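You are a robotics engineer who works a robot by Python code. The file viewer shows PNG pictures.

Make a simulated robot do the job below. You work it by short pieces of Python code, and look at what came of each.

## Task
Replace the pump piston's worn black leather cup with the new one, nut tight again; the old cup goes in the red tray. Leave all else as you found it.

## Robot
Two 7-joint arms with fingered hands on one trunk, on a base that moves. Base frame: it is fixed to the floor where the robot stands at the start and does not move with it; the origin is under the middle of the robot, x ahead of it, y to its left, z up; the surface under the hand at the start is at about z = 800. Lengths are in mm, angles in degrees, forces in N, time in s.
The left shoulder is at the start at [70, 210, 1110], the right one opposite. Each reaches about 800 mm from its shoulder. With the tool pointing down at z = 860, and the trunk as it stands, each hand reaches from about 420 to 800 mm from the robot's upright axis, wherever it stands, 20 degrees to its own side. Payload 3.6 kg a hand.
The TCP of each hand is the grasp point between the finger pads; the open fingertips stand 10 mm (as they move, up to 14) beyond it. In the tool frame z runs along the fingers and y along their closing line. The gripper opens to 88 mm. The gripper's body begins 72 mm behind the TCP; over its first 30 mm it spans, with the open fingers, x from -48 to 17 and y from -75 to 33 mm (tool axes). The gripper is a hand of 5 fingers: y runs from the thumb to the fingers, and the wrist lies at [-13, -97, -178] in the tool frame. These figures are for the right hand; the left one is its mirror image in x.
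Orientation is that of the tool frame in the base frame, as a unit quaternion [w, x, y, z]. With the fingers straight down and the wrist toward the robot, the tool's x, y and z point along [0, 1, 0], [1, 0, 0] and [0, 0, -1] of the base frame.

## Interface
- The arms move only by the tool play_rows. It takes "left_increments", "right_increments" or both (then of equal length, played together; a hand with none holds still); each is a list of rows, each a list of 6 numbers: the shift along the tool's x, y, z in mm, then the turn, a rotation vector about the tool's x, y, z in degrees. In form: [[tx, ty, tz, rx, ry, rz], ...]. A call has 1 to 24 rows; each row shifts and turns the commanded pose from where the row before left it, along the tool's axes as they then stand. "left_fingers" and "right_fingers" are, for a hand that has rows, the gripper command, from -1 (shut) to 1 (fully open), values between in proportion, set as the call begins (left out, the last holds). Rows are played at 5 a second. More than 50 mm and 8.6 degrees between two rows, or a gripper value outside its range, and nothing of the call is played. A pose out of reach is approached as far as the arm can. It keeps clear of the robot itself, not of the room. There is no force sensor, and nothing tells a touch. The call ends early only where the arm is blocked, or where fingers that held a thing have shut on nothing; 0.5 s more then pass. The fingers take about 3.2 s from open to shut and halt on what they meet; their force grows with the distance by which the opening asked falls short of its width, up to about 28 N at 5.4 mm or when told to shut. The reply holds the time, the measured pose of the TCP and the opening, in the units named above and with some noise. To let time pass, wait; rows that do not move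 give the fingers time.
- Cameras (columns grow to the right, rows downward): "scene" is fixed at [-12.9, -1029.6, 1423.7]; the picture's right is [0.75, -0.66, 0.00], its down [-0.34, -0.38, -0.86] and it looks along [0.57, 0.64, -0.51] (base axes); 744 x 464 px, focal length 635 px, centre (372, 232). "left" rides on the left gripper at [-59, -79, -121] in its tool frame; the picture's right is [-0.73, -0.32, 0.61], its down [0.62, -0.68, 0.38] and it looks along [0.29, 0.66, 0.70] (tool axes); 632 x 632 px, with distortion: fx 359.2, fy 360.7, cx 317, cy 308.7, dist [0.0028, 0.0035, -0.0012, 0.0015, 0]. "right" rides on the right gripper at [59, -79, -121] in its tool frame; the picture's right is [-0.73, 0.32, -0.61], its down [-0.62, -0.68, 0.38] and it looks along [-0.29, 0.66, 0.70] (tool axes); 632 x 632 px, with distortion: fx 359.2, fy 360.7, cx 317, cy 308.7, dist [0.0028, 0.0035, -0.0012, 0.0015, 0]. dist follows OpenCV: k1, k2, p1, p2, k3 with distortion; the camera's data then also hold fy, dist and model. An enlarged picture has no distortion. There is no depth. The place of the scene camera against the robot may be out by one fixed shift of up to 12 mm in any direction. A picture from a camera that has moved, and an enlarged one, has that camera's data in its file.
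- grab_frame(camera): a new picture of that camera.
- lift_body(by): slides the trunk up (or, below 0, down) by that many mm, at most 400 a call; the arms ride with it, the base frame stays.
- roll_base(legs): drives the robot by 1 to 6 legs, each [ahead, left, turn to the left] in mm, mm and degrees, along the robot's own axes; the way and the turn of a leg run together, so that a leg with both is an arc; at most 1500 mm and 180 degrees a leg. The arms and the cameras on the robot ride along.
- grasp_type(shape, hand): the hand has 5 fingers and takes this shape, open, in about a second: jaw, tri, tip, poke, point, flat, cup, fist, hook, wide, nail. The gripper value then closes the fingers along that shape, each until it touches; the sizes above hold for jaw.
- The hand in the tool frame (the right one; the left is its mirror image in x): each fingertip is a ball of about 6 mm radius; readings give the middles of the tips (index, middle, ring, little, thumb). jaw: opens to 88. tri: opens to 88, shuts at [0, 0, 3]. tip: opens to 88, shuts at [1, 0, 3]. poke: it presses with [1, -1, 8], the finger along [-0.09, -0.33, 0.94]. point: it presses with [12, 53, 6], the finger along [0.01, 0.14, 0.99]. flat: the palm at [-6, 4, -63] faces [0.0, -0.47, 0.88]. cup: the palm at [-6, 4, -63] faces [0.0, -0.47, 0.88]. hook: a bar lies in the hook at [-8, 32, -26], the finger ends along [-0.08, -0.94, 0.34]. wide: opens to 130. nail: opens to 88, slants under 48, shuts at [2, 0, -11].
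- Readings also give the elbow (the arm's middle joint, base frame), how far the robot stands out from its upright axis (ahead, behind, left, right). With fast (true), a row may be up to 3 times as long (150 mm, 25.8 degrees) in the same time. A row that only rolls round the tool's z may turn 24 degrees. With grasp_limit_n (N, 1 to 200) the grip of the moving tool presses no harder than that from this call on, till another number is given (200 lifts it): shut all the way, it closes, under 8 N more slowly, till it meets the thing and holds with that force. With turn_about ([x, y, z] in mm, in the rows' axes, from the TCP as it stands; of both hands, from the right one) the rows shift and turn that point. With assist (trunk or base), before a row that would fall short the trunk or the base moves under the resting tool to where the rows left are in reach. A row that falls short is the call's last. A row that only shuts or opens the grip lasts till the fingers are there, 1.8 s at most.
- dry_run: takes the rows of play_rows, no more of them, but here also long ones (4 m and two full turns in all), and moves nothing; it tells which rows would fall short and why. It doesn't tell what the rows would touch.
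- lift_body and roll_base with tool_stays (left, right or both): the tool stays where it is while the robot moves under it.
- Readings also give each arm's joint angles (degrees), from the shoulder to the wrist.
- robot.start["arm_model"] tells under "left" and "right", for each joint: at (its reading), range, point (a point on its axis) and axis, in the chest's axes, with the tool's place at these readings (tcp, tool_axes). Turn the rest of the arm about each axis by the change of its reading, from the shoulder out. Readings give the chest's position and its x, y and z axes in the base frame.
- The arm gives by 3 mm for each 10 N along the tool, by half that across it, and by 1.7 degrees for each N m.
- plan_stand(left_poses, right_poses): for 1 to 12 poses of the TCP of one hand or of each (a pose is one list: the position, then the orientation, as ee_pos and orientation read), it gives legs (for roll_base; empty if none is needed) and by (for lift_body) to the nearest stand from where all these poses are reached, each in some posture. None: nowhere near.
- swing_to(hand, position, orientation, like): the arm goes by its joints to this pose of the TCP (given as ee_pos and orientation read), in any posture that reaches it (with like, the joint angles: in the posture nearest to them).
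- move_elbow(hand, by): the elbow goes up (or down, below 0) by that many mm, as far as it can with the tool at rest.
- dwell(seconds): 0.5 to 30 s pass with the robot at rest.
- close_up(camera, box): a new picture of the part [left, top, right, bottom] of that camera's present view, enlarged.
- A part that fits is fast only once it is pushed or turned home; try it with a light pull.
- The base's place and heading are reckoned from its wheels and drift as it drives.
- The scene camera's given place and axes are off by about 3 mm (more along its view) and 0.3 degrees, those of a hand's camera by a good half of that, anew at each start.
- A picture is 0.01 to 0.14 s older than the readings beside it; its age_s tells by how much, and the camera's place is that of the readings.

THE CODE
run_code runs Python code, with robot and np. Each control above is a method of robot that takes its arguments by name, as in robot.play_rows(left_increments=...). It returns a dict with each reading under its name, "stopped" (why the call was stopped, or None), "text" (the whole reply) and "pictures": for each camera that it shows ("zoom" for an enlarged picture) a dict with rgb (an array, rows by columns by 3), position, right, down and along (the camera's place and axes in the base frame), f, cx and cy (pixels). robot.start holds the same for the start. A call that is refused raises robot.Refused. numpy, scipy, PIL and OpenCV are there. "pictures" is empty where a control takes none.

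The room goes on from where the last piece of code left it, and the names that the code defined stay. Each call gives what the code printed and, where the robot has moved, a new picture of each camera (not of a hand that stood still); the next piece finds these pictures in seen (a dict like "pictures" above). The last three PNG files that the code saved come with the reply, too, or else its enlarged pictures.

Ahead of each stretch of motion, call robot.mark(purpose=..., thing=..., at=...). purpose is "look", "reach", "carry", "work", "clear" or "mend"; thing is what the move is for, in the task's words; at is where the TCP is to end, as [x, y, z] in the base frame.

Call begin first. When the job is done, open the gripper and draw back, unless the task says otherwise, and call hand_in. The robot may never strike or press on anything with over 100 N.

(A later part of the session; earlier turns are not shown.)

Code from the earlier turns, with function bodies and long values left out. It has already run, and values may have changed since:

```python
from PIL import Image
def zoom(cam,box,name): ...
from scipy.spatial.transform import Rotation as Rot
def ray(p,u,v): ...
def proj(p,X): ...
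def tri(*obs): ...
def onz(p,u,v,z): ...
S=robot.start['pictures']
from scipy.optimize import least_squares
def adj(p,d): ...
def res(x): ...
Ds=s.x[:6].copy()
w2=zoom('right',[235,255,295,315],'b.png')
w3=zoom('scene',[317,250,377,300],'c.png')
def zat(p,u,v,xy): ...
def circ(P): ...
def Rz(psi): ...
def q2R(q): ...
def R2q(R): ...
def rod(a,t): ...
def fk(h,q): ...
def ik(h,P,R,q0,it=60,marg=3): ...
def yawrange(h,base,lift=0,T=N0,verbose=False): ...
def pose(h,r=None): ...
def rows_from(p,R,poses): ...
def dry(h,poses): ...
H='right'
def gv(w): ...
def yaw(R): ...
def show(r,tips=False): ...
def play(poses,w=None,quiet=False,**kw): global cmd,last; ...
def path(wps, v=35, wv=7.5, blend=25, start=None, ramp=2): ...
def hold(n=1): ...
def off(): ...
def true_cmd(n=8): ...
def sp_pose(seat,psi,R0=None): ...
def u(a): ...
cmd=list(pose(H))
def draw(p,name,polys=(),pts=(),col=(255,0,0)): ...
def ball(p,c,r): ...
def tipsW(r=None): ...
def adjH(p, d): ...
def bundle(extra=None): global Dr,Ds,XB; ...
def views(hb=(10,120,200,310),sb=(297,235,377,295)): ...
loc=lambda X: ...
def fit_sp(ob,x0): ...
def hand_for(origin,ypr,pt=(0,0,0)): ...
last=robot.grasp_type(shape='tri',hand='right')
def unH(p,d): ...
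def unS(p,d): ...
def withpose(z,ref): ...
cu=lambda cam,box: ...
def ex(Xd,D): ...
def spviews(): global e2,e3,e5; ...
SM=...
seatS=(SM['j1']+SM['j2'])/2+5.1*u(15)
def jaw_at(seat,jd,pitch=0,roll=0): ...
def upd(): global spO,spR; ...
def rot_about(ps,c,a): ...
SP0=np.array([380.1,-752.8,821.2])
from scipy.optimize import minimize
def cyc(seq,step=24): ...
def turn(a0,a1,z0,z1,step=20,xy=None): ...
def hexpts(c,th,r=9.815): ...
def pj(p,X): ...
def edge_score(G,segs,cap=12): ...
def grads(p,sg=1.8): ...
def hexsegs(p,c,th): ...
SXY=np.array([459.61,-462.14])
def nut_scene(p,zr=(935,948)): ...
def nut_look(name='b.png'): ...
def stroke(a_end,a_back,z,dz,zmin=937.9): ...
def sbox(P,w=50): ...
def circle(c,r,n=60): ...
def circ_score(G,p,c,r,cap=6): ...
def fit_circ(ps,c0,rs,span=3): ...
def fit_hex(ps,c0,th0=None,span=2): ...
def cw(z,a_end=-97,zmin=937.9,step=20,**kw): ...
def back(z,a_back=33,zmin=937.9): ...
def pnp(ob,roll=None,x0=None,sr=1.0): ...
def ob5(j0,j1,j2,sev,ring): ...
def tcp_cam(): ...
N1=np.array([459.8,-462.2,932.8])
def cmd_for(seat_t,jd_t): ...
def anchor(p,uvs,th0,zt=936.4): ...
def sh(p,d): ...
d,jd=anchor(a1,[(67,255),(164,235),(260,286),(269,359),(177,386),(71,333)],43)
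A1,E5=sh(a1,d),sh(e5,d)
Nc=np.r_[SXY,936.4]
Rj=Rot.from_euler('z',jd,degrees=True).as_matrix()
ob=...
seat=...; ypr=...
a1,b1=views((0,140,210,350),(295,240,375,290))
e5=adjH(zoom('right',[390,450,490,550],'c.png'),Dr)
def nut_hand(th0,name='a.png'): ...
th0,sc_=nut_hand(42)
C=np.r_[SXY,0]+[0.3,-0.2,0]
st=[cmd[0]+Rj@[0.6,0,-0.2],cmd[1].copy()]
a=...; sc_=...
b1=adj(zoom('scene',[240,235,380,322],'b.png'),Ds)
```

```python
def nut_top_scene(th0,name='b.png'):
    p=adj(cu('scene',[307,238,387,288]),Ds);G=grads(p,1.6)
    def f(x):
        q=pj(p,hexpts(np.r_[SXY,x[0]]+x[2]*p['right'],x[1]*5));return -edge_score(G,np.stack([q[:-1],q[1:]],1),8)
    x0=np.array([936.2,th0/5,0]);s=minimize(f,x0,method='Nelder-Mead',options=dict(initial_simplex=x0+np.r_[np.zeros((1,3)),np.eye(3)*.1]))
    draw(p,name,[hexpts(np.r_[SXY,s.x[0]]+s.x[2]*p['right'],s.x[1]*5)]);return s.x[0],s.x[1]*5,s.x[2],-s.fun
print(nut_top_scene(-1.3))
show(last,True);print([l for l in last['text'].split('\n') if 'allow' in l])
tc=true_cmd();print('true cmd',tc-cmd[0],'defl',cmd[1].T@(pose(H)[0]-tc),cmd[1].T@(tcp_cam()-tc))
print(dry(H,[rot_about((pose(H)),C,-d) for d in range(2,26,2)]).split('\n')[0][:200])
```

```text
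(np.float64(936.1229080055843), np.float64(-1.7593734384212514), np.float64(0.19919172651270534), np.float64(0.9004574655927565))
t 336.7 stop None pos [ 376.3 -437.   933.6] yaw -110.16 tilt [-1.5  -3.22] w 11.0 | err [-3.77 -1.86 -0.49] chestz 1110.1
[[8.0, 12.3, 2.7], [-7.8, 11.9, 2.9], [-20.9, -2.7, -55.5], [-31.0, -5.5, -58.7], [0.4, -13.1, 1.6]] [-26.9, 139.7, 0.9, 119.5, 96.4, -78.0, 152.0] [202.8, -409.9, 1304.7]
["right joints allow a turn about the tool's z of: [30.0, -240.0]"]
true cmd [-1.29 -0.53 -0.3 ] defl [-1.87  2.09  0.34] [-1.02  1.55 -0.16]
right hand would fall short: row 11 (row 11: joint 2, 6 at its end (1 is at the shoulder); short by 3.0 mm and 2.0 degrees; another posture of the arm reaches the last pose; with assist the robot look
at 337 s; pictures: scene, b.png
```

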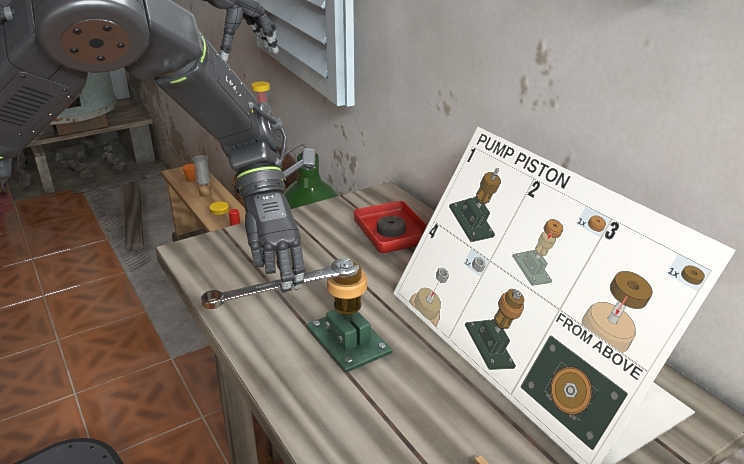

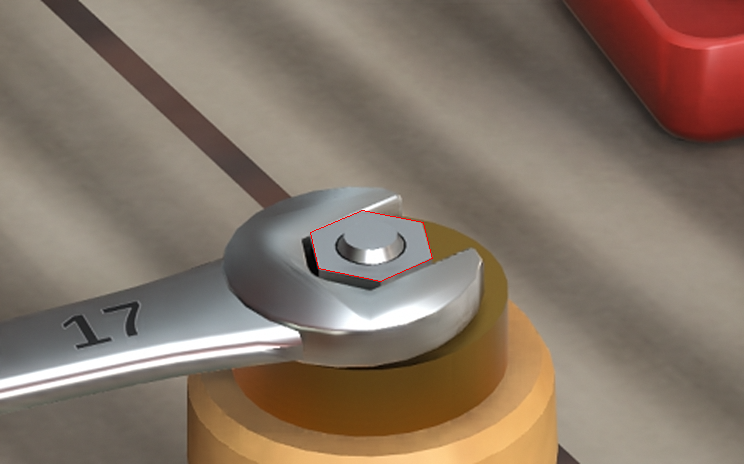

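```python
thn=-1.76
for k in range(3):
    r=play([rot_about(st,C,-(a+d)) for d in(1.3,2.7,4)],quiet=True);a+=4
    zz,t2,dx,sc_=nut_top_scene(thn-2.5);th_h,_=nut_hand(thn-4)
    print(a,'z %.2f nut %.1f/%.1f step %.1f lag %.1f score %.2f'%(zz,t2,th_h,thn-t2,t2-(th0-a),sc_),'err tool',cmd[1].T@off(),cmd[1].T@(tcp_cam()-cmd[0]),r['right_width'],np.array(r['right_fingertips'])[[0,1,4],1],r['right_joint angles'])
    step=thn-t2;thn=t2
    if step<2.2 or r['right_width']<9:break
e2=adjH(zoom('right',[230,310,390,470],'c.png'),Dr)
```

```text
53 z 936.10 nut -5.2/-5.1 step 3.4 lag 4.4 score 0.91 err tool [-2.43  2.8   0.18] [-1.74  1.28 -0.09] 11.6 [ 12.3  11.9 -11.4] [-28.9, 140.7, 2.6, 117.8, 99.6, -79.4, 154.3]
57 z 936.04 nut -7.8/-8.7 step 2.7 lag 5.8 score 0.91 err tool [-2.32  2.76 -0.32] [-1.71  2.68 -0.4 ] 11.5 [ 12.3  12.  -11.4] [-30.2, 143.0, 2.8, 115.7, 104.2, -79.0, 155.4]
61 z 936.03 nut -11.8/-12.5 step 3.9 lag 5.9 score 0.91 err tool [-1.33  4.23  0.07] [-1.92  2.95 -0.35] 11.0 [ 12.3  12.5 -11.4] [-32.1, 143.7, 4.2, 113.4, 107.7, -80.3, 157.4]
at 340 s; pictures: scene, right, b.png, a.png, c.png
```

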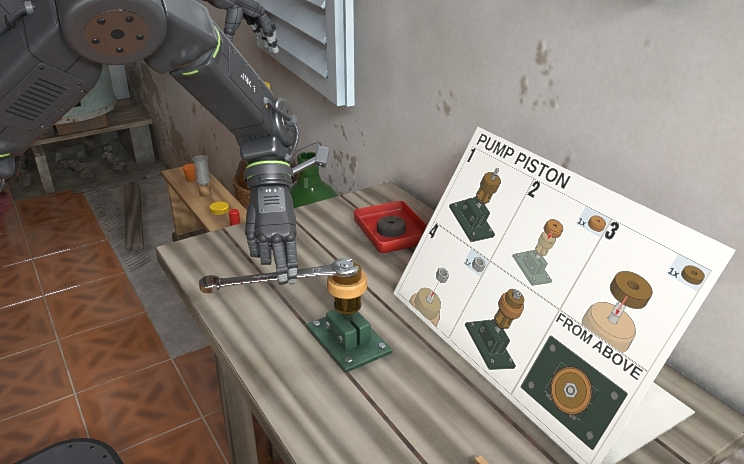

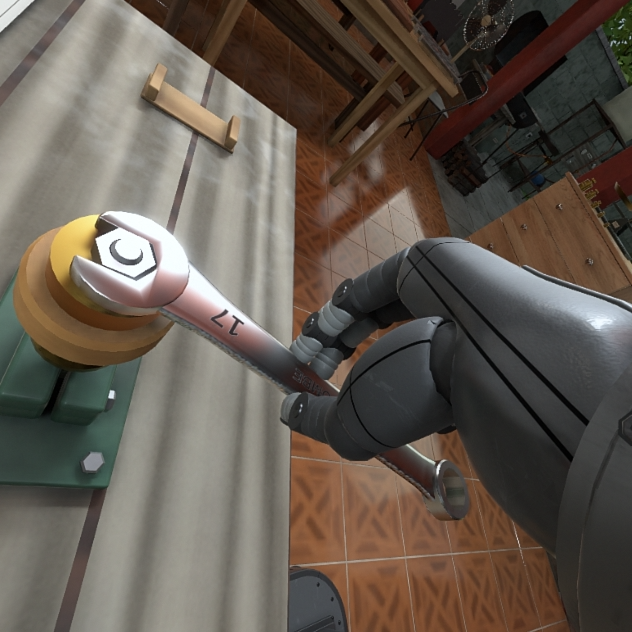

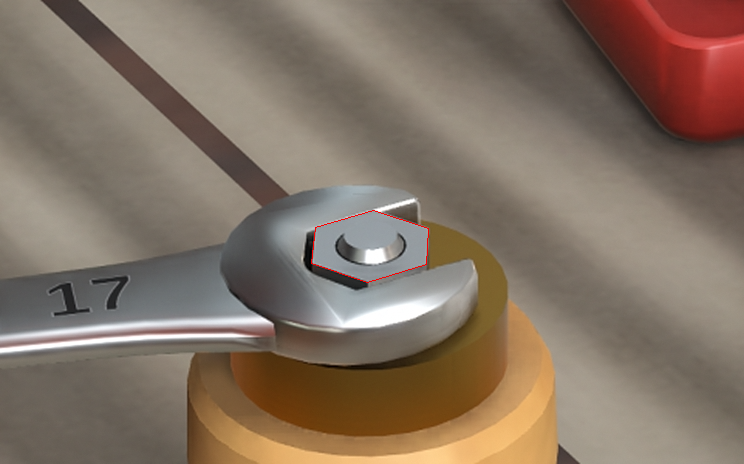

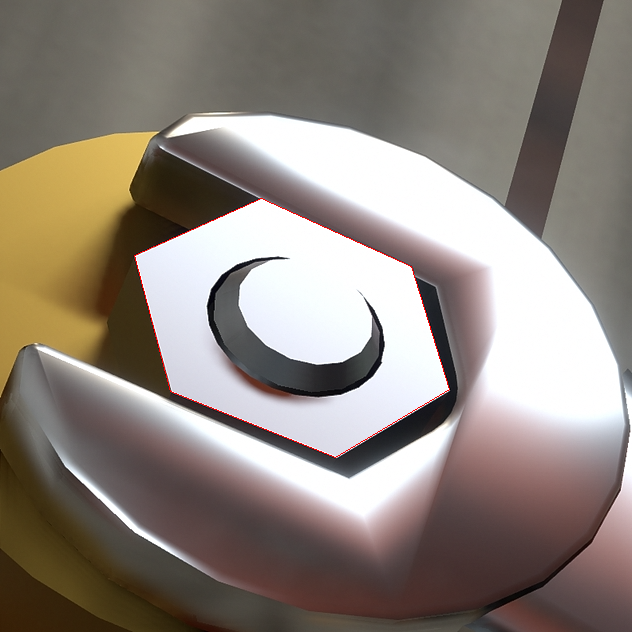

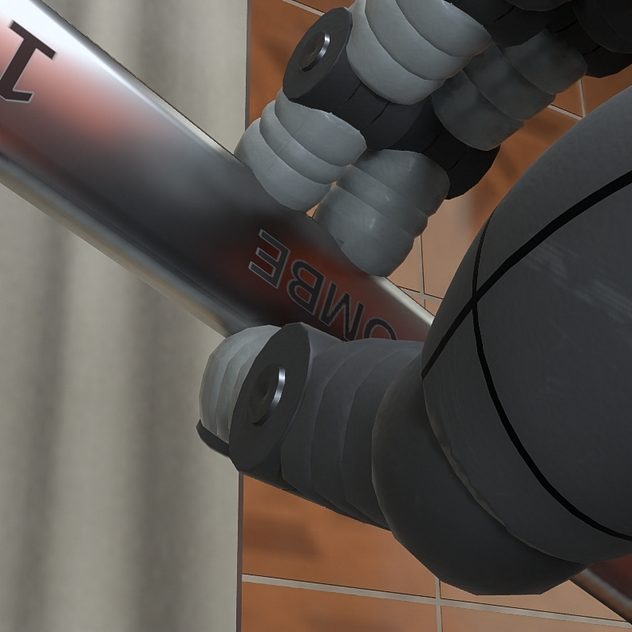

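```python
def ringpx():
    p=adj(cu('scene',[185,268,245,305]),Ds);return p
rp0=ringpx()
r=play([rot_about(st,C,-(a-d)) for d in(1.3,2.7,4)],quiet=True);a-=4
print(nut_top_scene(thn),'err tool',cmd[1].T@off(),cmd[1].T@(tcp_cam()-cmd[0]),true_cmd()-cmd[0])
rp1=ringpx()
Image.fromarray(np.vstack([rp0['rgb'],rp1['rgb']])).save('b.png')
print(nut_hand(thn-2))
e2=adjH(zoom('right',[230,310,390,470],'c.png'),Dr)
```

```text
(np.float64(936.3178816721593), np.float64(-12.135543887874993), np.float64(0.06536533635976487), np.float64(0.9491424340407905)) err tool [-0.87  0.44 -1.08] [-0.43  0.04 -0.74] [-0.04  0.16 -5.45]
(np.float64(-13.12384810358698), np.float64(0.9959259465782764))
at 342 s; pictures: scene, right, b.png, a.png, c.png
```

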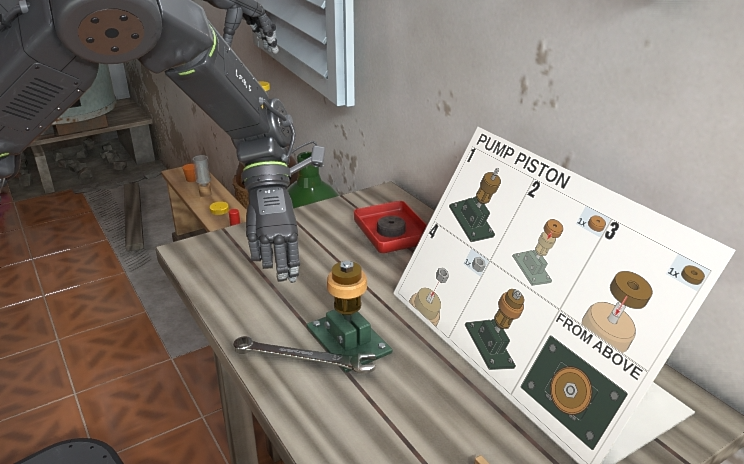

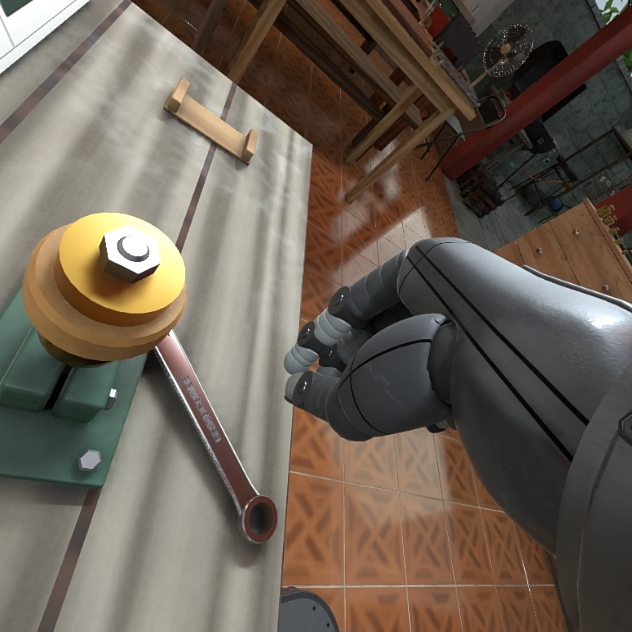

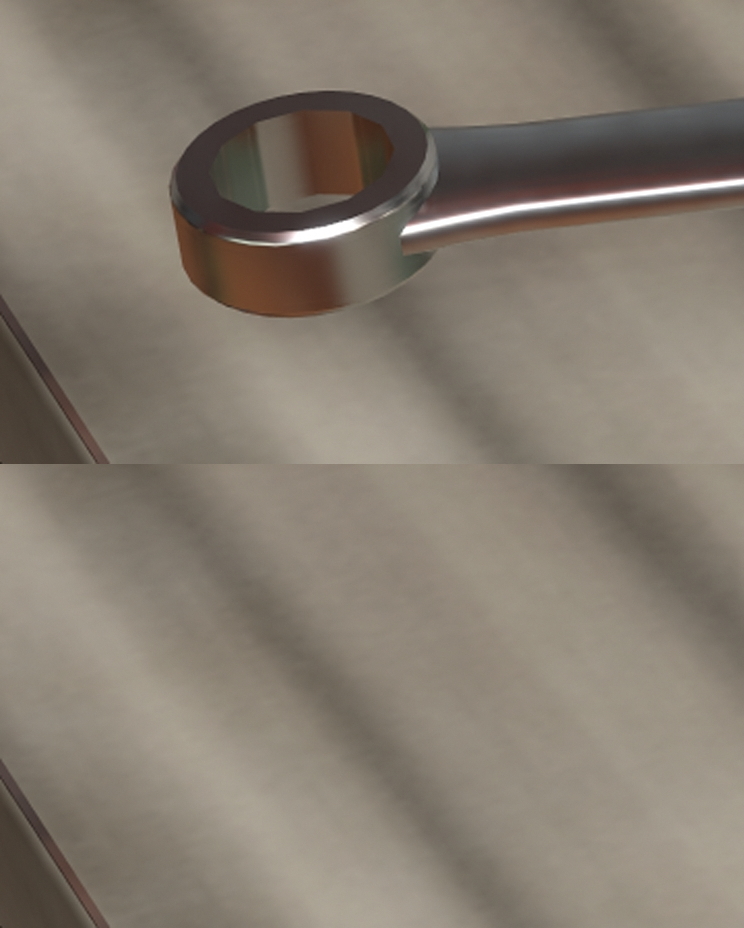

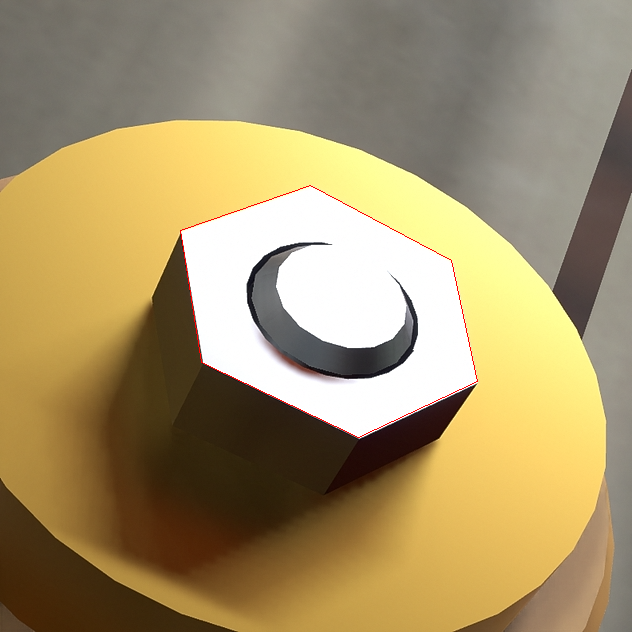

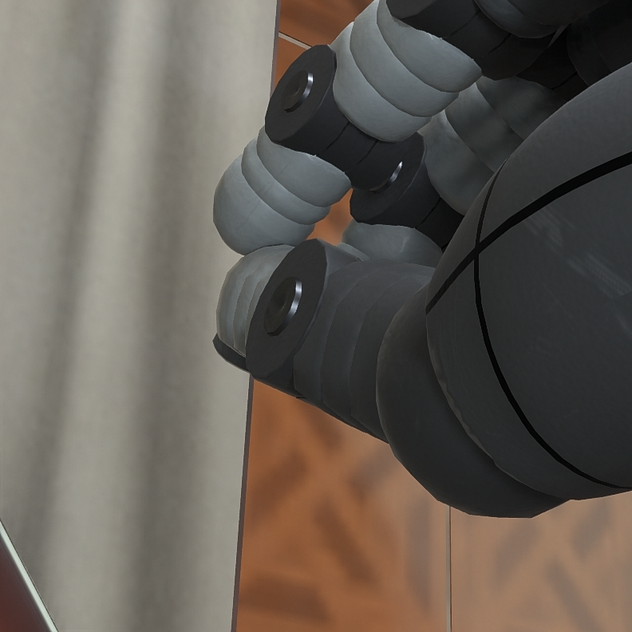

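```python
show(last,True)
f1=adjH(zoom('right',[90,210,170,290],'a.png'),Dr)
f2=adj(zoom('scene',[317,250,377,300],'b.png'),Ds)
f3=adj(zoom('scene',[222,300,402,412],'c.png'),Ds)
def nut_vs_stud(ph,ps,th):
    out=[]
    for p in(ph,ps):
        G=grads(p,1.5);C_=np.array([p['right'],p['down']])
        def fh(x):
            q=pj(p,hexpts(np.r_[SXY,936.3]+x[:2]@C_,x[2]*5,9.815*(1+x[3]/20)));return -edge_score(G,np.stack([q[:-1],q[1:]],1),20)
        g=np.arange(-3,3.1,.3);b=min((fh(np.array([x,y,th/5,0])),x,y) for x in g for y in g)
        x0=np.array([b[1],b[2],th/5,0]);s=minimize(fh,x0,method='Nelder-Mead',options=dict(initial_simplex=x0+np.r_[np.zeros((1,4)),np.eye(4)*.1]))
        out.append(pj(p,np.r_[SXY,936.3]+s.x[:2]@C_));print('  hex centre px',out[-1],s.x,s.fun)
    return out
print('start');nut_vs_stud(adjH(w2,Dr),adj(w3,Ds),51)
print('now');nut_vs_stud(f1,f2,47.5)
```

```text
t 341.2 stop None pos [ 383.7 -424.2  935.2] yaw -118.00 tilt [-2.22 -3.22] w 7.6 | err [-0.94  0.09  1.11] chestz 1109.8
[[5.4, 6.7, 2.1], [-8.3, -0.8, -2.5], [-20.9, -2.7, -55.5], [-31.0, -5.5, -58.7], [0.6, 0.1, -1.8]] [-30.4, 143.1, 3.1, 115.3, 104.5, -79.1, 155.3] [222.1, -390.7, 1306.7]
start
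  hex centre px [322.93 300.34] [ 0.38 -0.12 10.17  0.06] -0.9383404471039392
  hex centre px [370.24 133.01] [ 0.04 -0.03 10.2   0.08] -0.8446371501550118
now
  hex centre px [343.68 305.46] [-1.41 -0.14  9.38  0.18] -0.9689809591159294
  hex centre px [370.19 133.25] [0.03 0.01 9.43 0.06] -0.8245714295579784
at 342 s; pictures: a.png, b.png, c.png
```

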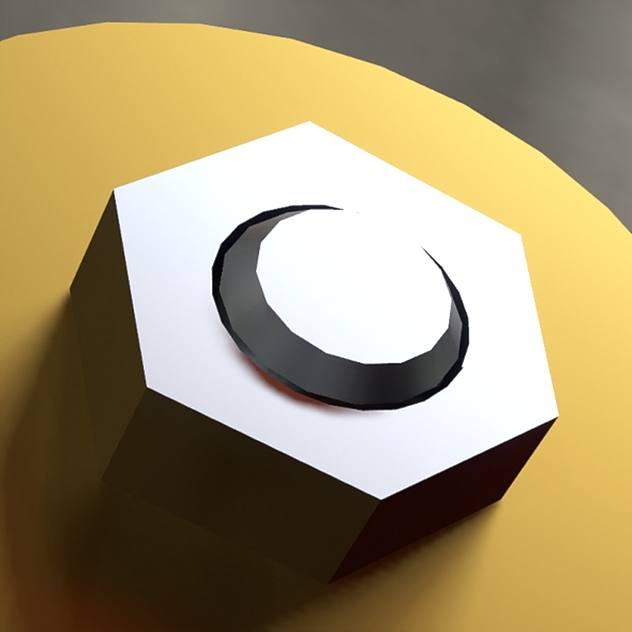

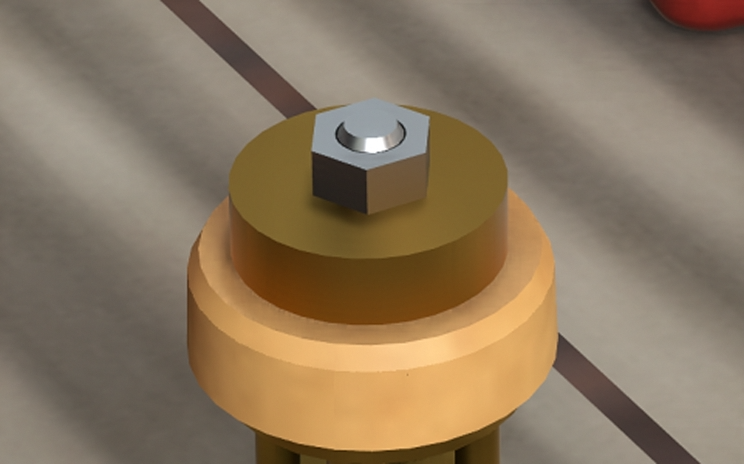

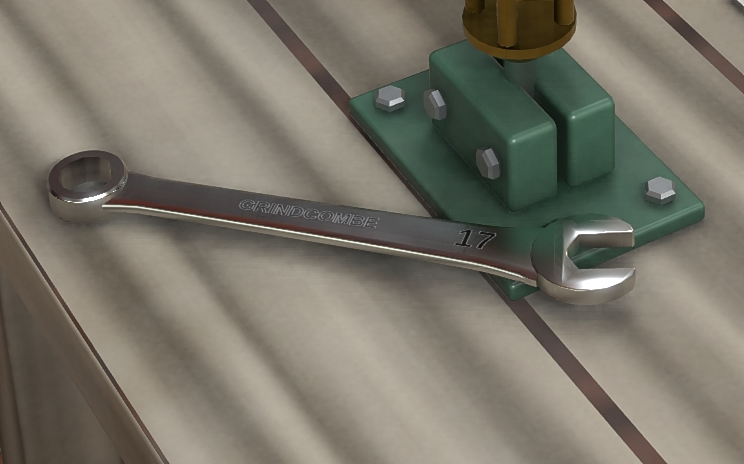

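```python
f4=adjH(zoom('right',[105,335,320,550],'a.png'),Dr)
f5=adj(zoom('scene',[305,335,385,385],'b.png'),Ds)
f6=adj(zoom('scene',[228,322,308,372],'c.png'),Ds)
```

```text
at 342 s; pictures: a.png, b.png, c.png
```

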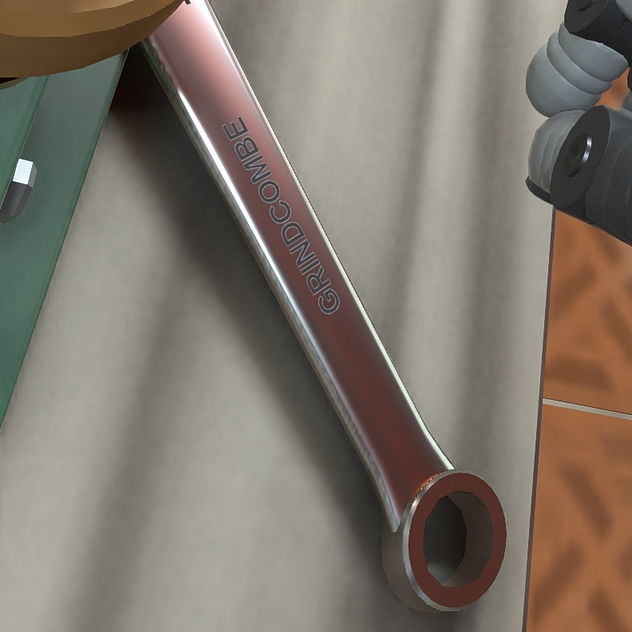

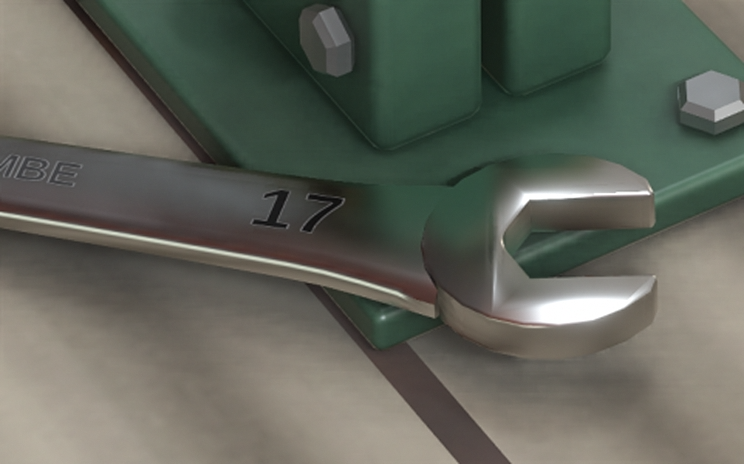

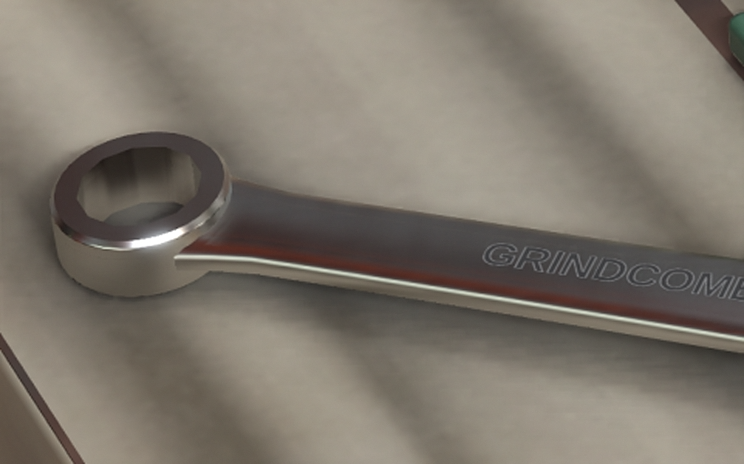

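```python
dA,_=anchor(f1,[(114,190),(310,121),(521,234),(558,417),(381,499),(147,387)],-12.5,936.32)
F4=sh(f4,dA)
fall_ob=[(F4,'ringT',(458,538)),(F4,'O',(270,192)),(F4,'E',(234,129)),(f6,'ringT',(139,185)),(f6,'O',(670,278)),(f5,'E',(64,175)),(f5,'sev',(345,196)),(f5,'j1',(529,199)),(f5,'j2',(531,280)),(f5,'j0',(652,192)),(f5,'j3',(653,277))]
Op,Rp,ypr,e=pnp(fall_ob,x0=np.array([370,-450,812,-54,-3,0.]));print(Op,ypr,e)
print('ring low',Op+Rp@[-103,0,-5.5],'grip',Op+Rp@[5.5,0,0])
sc2=adj(S['scene'],Ds);print('plate',onz(f3,350,100,807.5),onz(f5,377,322,807.5))
Rs_=Rot.from_euler('ZYX',[ypr[0],ypr[1],0],degrees=True).as_matrix()
for rl in(0,-5,5):
    Rh=Rot.from_euler('ZYX',[ypr[0],ypr[1],rl],degrees=True).as_matrix()@np.diag([1,-1,-1.])
    Gp=Op+Rp@[5.5,0,0]-Rh@[0,-1,2.2]
    pp=path([(Gp+[0,0,40],Rh),(Gp,Rh)],v=15)
    print(rl,Gp,Gp+Rh@[-13,-97,-178],Gp+Rh@[59,-79,-121],dry(H,pp).split('\n')[0][:330])
```

```text
anchor [ -1.22  -0.42   0.01 -13.18] [ 0.2 -0.6 -0.3  1.  -0.3  0.9  1.  -1.6 -0.   0.4 -0.6 -0.1]
[ 383.99 -449.08  809.89] [-55.74  -2.08   1.26] 2.2676581638567495
ring low [ 326.26 -364.11  800.65] grip [ 387.09 -453.63  810.09]
plate [ 431.44 -396.61  807.5 ] [ 411.94 -513.96  807.5 ]
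0 [ 386.22 -454.12  812.29] [ 455.43 -383.43  989.7 ] [ 482.22 -454.74  935.35] every row is in reach
-5 [ 386.38 -454.01  812.37] [ 468.29 -375.07  980.65] [ 491.   -449.08  928.09] every row is in reach
5 [ 386.06 -454.23  812.19] [ 441.99 -392.25  997.37] [ 472.98 -460.76  941.68] every row is in reach
at 342 s; pictures: scene
```

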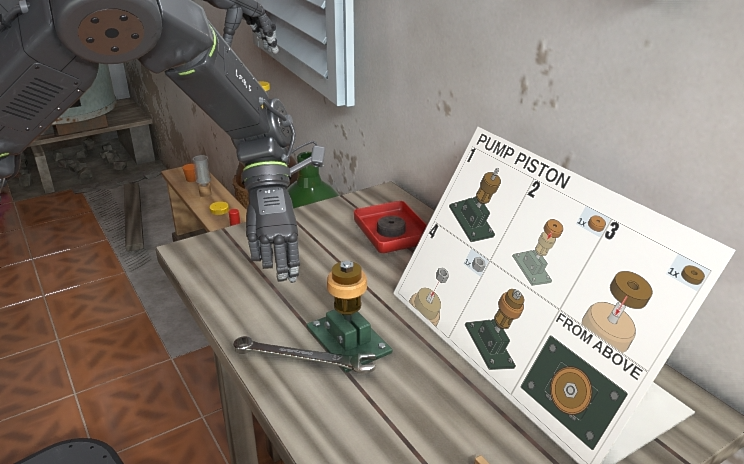

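```python
for uv in[(382,150),(481,112),(517,95),(609,58)]:print('block foot',onz(f5,*uv,807.5))
bf=onz(f5,382,150,807.5);print('block top',zat(f3,510,140,bf),'far corner',onz(f3,431,56,zat(f3,510,140,bf)))
Rh=Rs_@np.diag([-1,1,-1.]);Gp=Op+Rp@[6,0,0]-Rh@[0,-1.5,2.0];print(Gp,Rh.T@(np.r_[SXY,900]-Gp))
xs=Rs_[:,0]
wp=[(np.array([362,-412,900.]),Rz(-10)),(Gp-35*xs+[0,0,45],Rh),(Gp-30*xs+[0,0,16],Rh)]
pp=path(wp,v=20,wv=8.3,blend=20);print(len(pp))
sO=np.array([6,-1.5,2.]);sR=np.diag([-1,1,-1.]);spO,spR=sO,sR
nx=[(Gp,Rh),(Gp-30*xs+[0,0,20],Rh),(Gp-35*xs+[0,0,120],Rh),jaw_at(N1-30*u(-13),-13),jaw_at(N1,-13),jaw_at(N1,-33),jaw_at(N1,-53)]
print(dry(H,pp[1::2]+[pp[-1]]+nx).split('\n')[0][:300])
home=hand_for(SP0,(-9.6,0,0));up_=hand_for(SP0+[0,0,110],(-9.6,0,0))
print(robot.plan_stand(right_poses=[[float(x) for x in list(p)+R2q(R)] for p,R in(home,up_)])['text'])
```

```text
block foot [ 437.15 -484.46  807.5 ]
block foot [ 454.53 -487.76  807.5 ]
block foot [ 461.42 -488.39  807.5 ]
block foot [ 478.24 -491.22  807.5 ]
block top 839.6066539135484 far corner [ 445.32 -429.17  839.61]
[ 388.57 -453.14  812.11] [-50.6   53.65 -86.11]
22
every row is in reach
legs: [[0.0, -300.0, 0.0]]
by: 0.0
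at 342 s; pictures: scene
```

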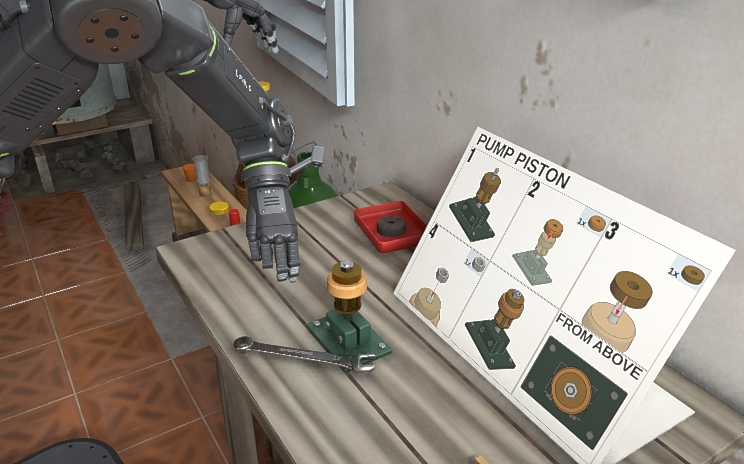

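```python
wp=[(np.array([358,-420,905.]),Rz(-10)),(Gp+Rh@[16,-16,-50],Rh),(Gp+Rh@[8,-7,-16],Rh)]
pp=path(wp,v=20,wv=8.3,blend=20)
t=dry(H,pp[:24]).split('\n')[0];print(len(pp),t)
if t.startswith('every'):
    robot.mark(purpose='mend',thing='fallen spanner',at=[float(x) for x in Gp])
    r=play(pp,w=28,grasp_limit_n=9);show(r,True)
    print(true_cmd()-cmd[0])
    e3=adjH(zoom('right',[370,430,510,570],'a.png'),Dr)
    e5=adjH(zoom('right',[30,170,170,310],'b.png'),Dr)
    b1=adj(zoom('scene',[245,260,405,380],'c.png'),Ds)
```

```text
23 every row is in reach
t 346.6 stop None pos [ 376.8 -449.2  828.4] yaw 34.05 tilt [ 1.09 -1.62] w 28.2 | err [-1.15  0.79  0.6 ] chestz 1109.7
t 346.6 stop None pos [ 376.8 -449.2  828.4] yaw 34.05 tilt [ 1.09 -1.62] w 28.2 | err [-1.15  0.79  0.6 ] chestz 1109.7
[[7.1, 19.3, 4.0], [-7.0, 19.1, 3.2], [-20.8, -5.8, -47.4], [-30.1, -7.1, -52.0], [-0.1, -21.1, 2.6]] [-9.6, 118.5, -39.2, 110.6, 9.2, 17.2, 73.7] [112.4, -489.0, 1232.0]
[-0.55 -0.62 -0.47]
at 347 s; pictures: scene, right, a.png, b.png, c.png
```

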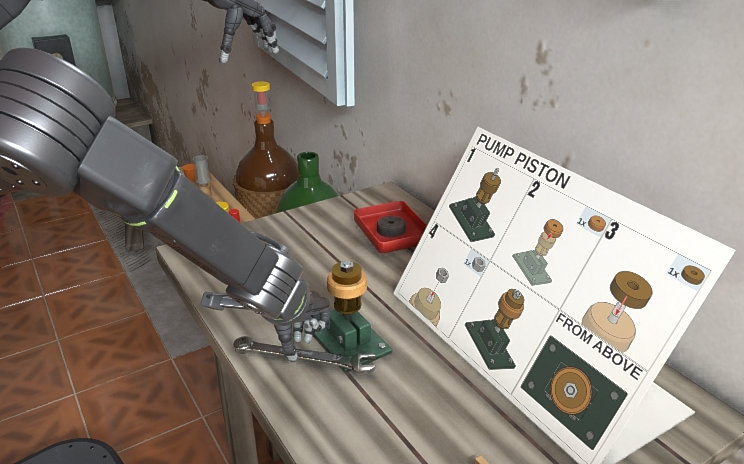

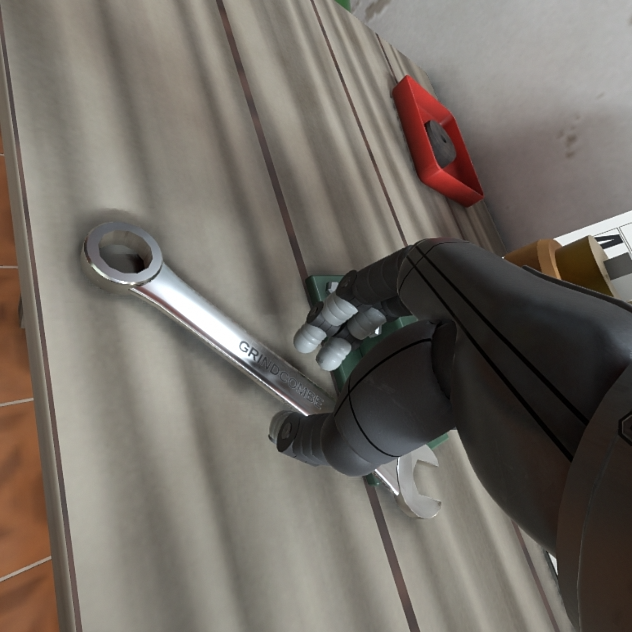

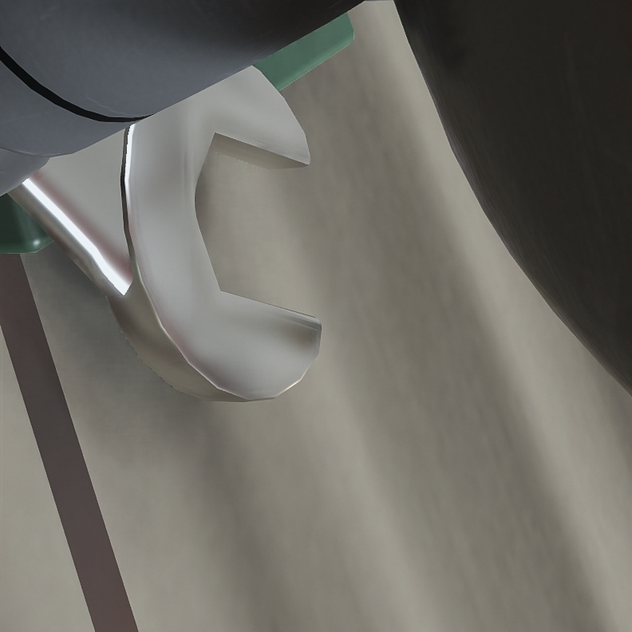

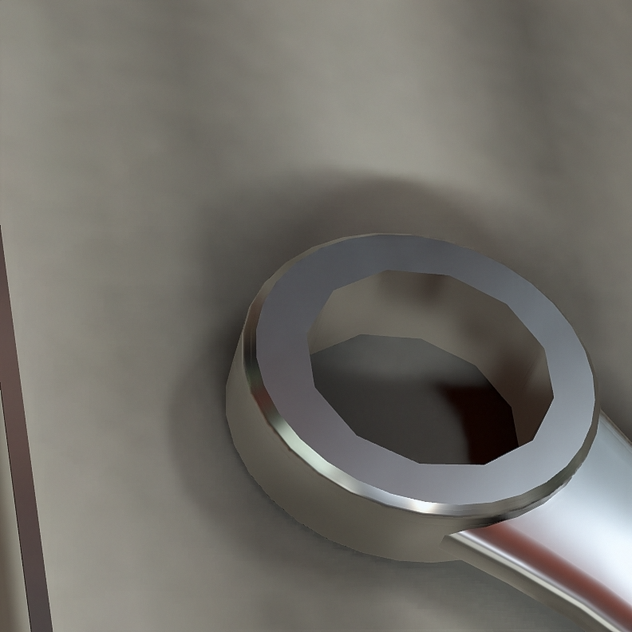

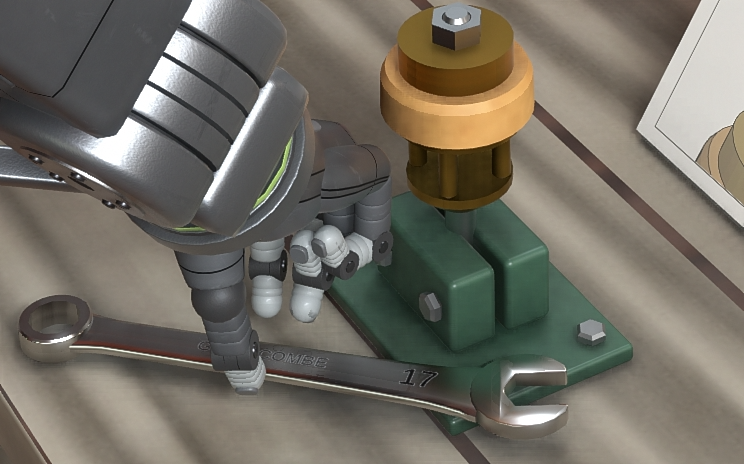

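```python
def diag_x(a,b,c,d):
    h=lambda p:np.r_[p,1.];x=np.cross(np.cross(h(a),h(b)),np.cross(h(c),h(d)));return x[:2]/x[2]
rg=diag_x((385,269),(485,465),(314,387),(545,348));print(rg)
def obr(j0,j1,j2,j3,ring): return [(e3,'j0',j0),(e3,'j1',j1),(e3,'j2',j2),(e3,'j3',j3),(e5,'ringT',ring)]
O_,R_,ypr,e=pnp(obr((309,163),(216,133),(220,290),(321,322),rg),0.5,x0=np.array([384,-449,810,-55,-2,0.]));print(O_,ypr,e)
p_,Rt=pose(H);g_=Rt.T@(O_+R_@[6.5,0,0]-tcp_cam());print(g_)
O2,R2,ypr2,e2_=pnp(fall_ob+obr((309,163),(216,133),(220,290),(321,322),rg),x0=np.array([384,-449,810,-55,-2,0.]));print(O2,ypr2,e2_,Rt.T@(O2+R2@[6.5,0,0]-tcp_cam()))
mv=Rt@(g_-[0,-1.7,2.1]);print(mv)
assert np.linalg.norm(mv-(Gp-cmd[0]))<5
Rh=Rot.from_euler('ZYX',[ypr[0],ypr[1],0.5],degrees=True).as_matrix()@np.diag([-1,1,-1.])
c0=cmd[0].copy()
r=play([(c0+mv*[a_,a_,b_],Rh) for a_,b_ in[(.25,.1),(.6,.3),(.9,.55),(1,.8),(1,1)]]);show(r,True)
e3=adjH(zoom('right',[380,440,500,560],'a.png'),Dr)
e5=adjH(zoom('right',[45,170,185,310],'b.png'),Dr)
b1=adj(zoom('scene',[245,260,405,380],'c.png'),Ds)
```

```text
[434.8  366.61]
[ 383.07 -452.4   809.26] [-55.8   -1.61   1.22] 0.9422266749132359
[-7.82  4.61 18.29]
[ 383.12 -450.53  809.61] [-56.47  -2.76   1.57] 5.014794107105604 [-6.3   5.62 17.75]
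[  9.91  -3.4  -15.91]
t 347.9 stop None pos [ 385.6 -454.4  811.1] yaw 34.16 tilt [ 1.26 -0.8 ] w 28.2 | err [-2.27 -1.01 -0.79] chestz 1109.7
t 347.9 stop None pos [ 385.6 -454.4  811.1] yaw 34.16 tilt [ 1.26 -0.8 ] w 28.2 | err [-2.27 -1.01 -0.79] chestz 1109.7
[[7.1, 19.3, 4.0], [-7.0, 19.1, 3.2], [-20.8, -5.8, -47.4], [-30.1, -7.1, -52.0], [-0.1, -21.1, 2.6]] [-14.9, 115.6, -34.6, 106.8, 8.2, 17.9, 74.4] [127.2, -494.6, 1218.1]
at 348 s; pictures: scene, right, a.png, b.png, c.png
```

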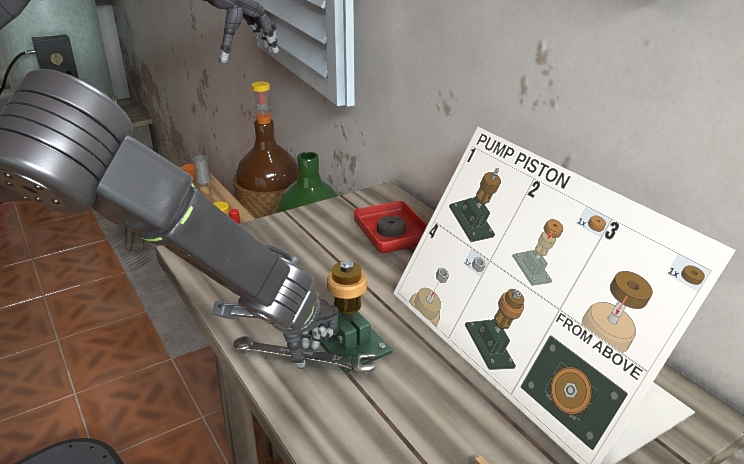

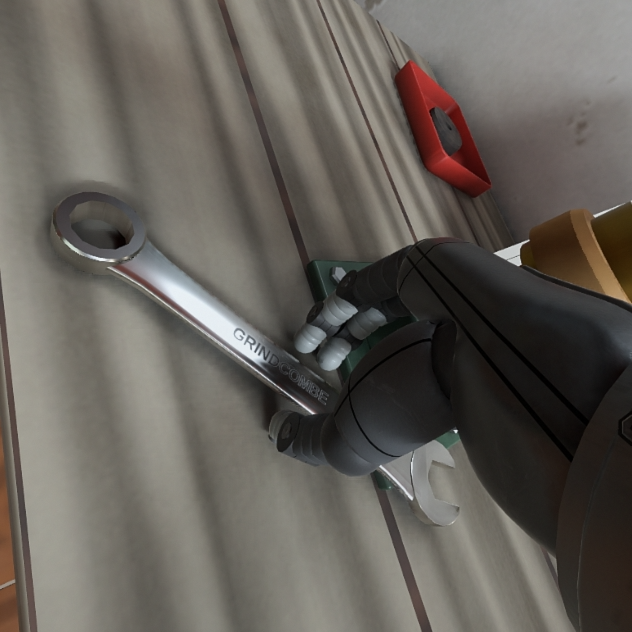

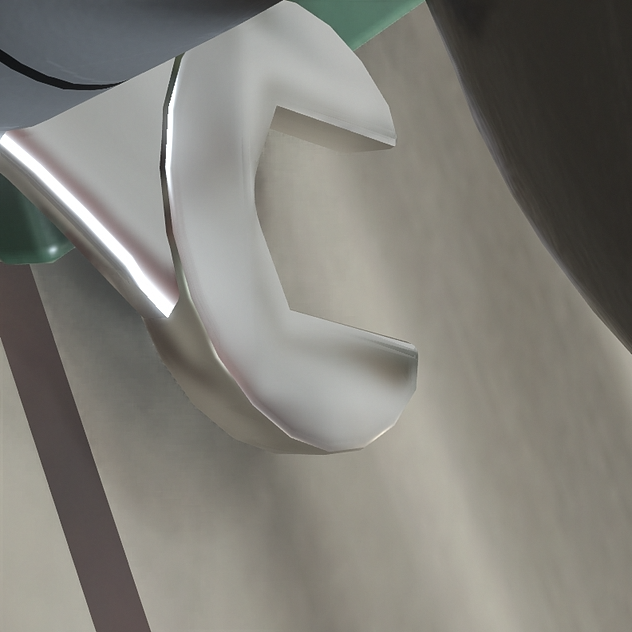

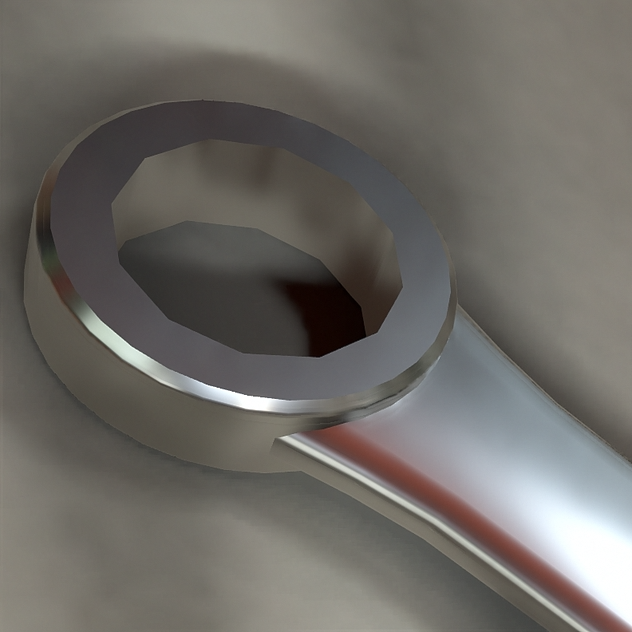

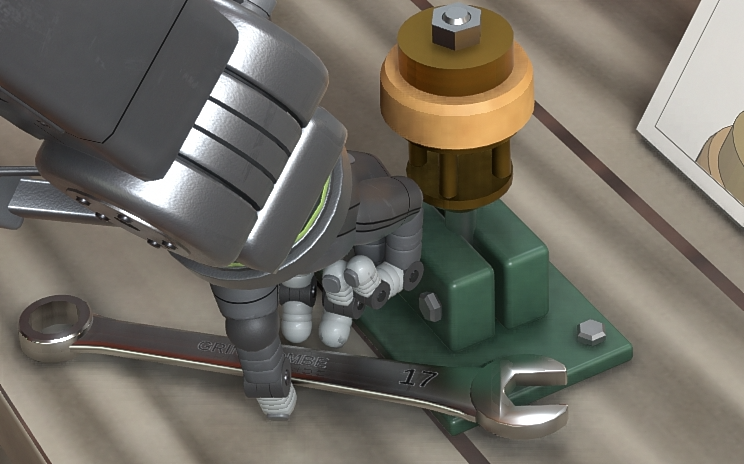

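```python
rg=diag_x((207,139),(319,357),(119,263),(393,235));print(rg)
O_,R_,ypr,e=pnp(obr((395,146),(278,105),(290,310),(416,350),rg),1.0,x0=np.array([384,-449,810,-55,-2,0.]));print(O_,ypr,e)
p_,Rt=pose(H);g_=Rt.T@(O_+R_@[6.5,0,0]-tcp_cam());print(g_)
assert e<2 and np.linalg.norm(g_-[0,-1.7,2.1])<3.5
c0=cmd[0]+Rt@((g_-[0,-1.7,2.1])*[0.7,0.6,1])
r=play([(c0,cmd[1])]*6,w=0,grasp_limit_n=9);show(r,True)
if 9<r['right_width']<18:
    r=play([(c0+[-dx,0,d],cmd[1]) for dx,d in((0,2),(1,5),(4,9),(8,12))]);show(r,True)
e3=adjH(zoom('right',[380,440,500,560],'a.png'),Dr)
e5=adjH(zoom('right',[35,165,175,305],'b.png'),Dr)
e2=adjH(zoom('right',[230,290,390,450],'c.png'),Dr)
```

```text
[263.14 248.27]
[ 383.58 -451.21  808.03] [-55.66  -1.41   1.47] 1.157219197122884
[ 0.43 -2.33  2.71]
t 350.0 stop None pos [ 386.8 -453.1  811.2] yaw 34.16 tilt [ 1.26 -0.8 ] w 13.0 | err [-0.6   0.26 -0.07] chestz 1109.7
t 350.0 stop None pos [ 386.8 -453.1  811.2] yaw 34.16 tilt [ 1.26 -0.8 ] w 13.0 | err [-0.6   0.26 -0.07] chestz 1109.7
[[6.7, 10.4, 3.8], [-8.1, 10.6, 3.1], [-21.0, -5.9, -52.8], [-31.4, -5.9, -58.3], [-0.4, -15.1, 1.5]] [-14.8, 115.5, -34.7, 106.9, 8.2, 17.8, 74.3] [127.2, -494.6, 1218.1]
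t 351.2 stop None pos [ 377.9 -453.5  822.3] yaw 34.16 tilt [ 1.26 -0.8 ] w 12.9 | err [-1.5  -0.14 -0.97] chestz 1109.7
t 351.2 stop None pos [ 377.9 -453.5  822.3] yaw 34.16 tilt [ 1.26 -0.8 ] w 12.9 | err [-1.5  -0.14 -0.97] chestz 1109.7
[[6.7, 10.4, 3.8], [-8.1, 10.6, 3.1], [-20.3, -4.8, -53.5], [-31.1, -5.5, -59.2], [-0.4, -15.1, 1.5]] [-10.6, 117.3, -38.6, 109.0, 9.1, 18.2, 73.5] [113.7, -490.4, 1228.2]
at 351 s; pictures: scene, right, a.png, b.png, c.png
```

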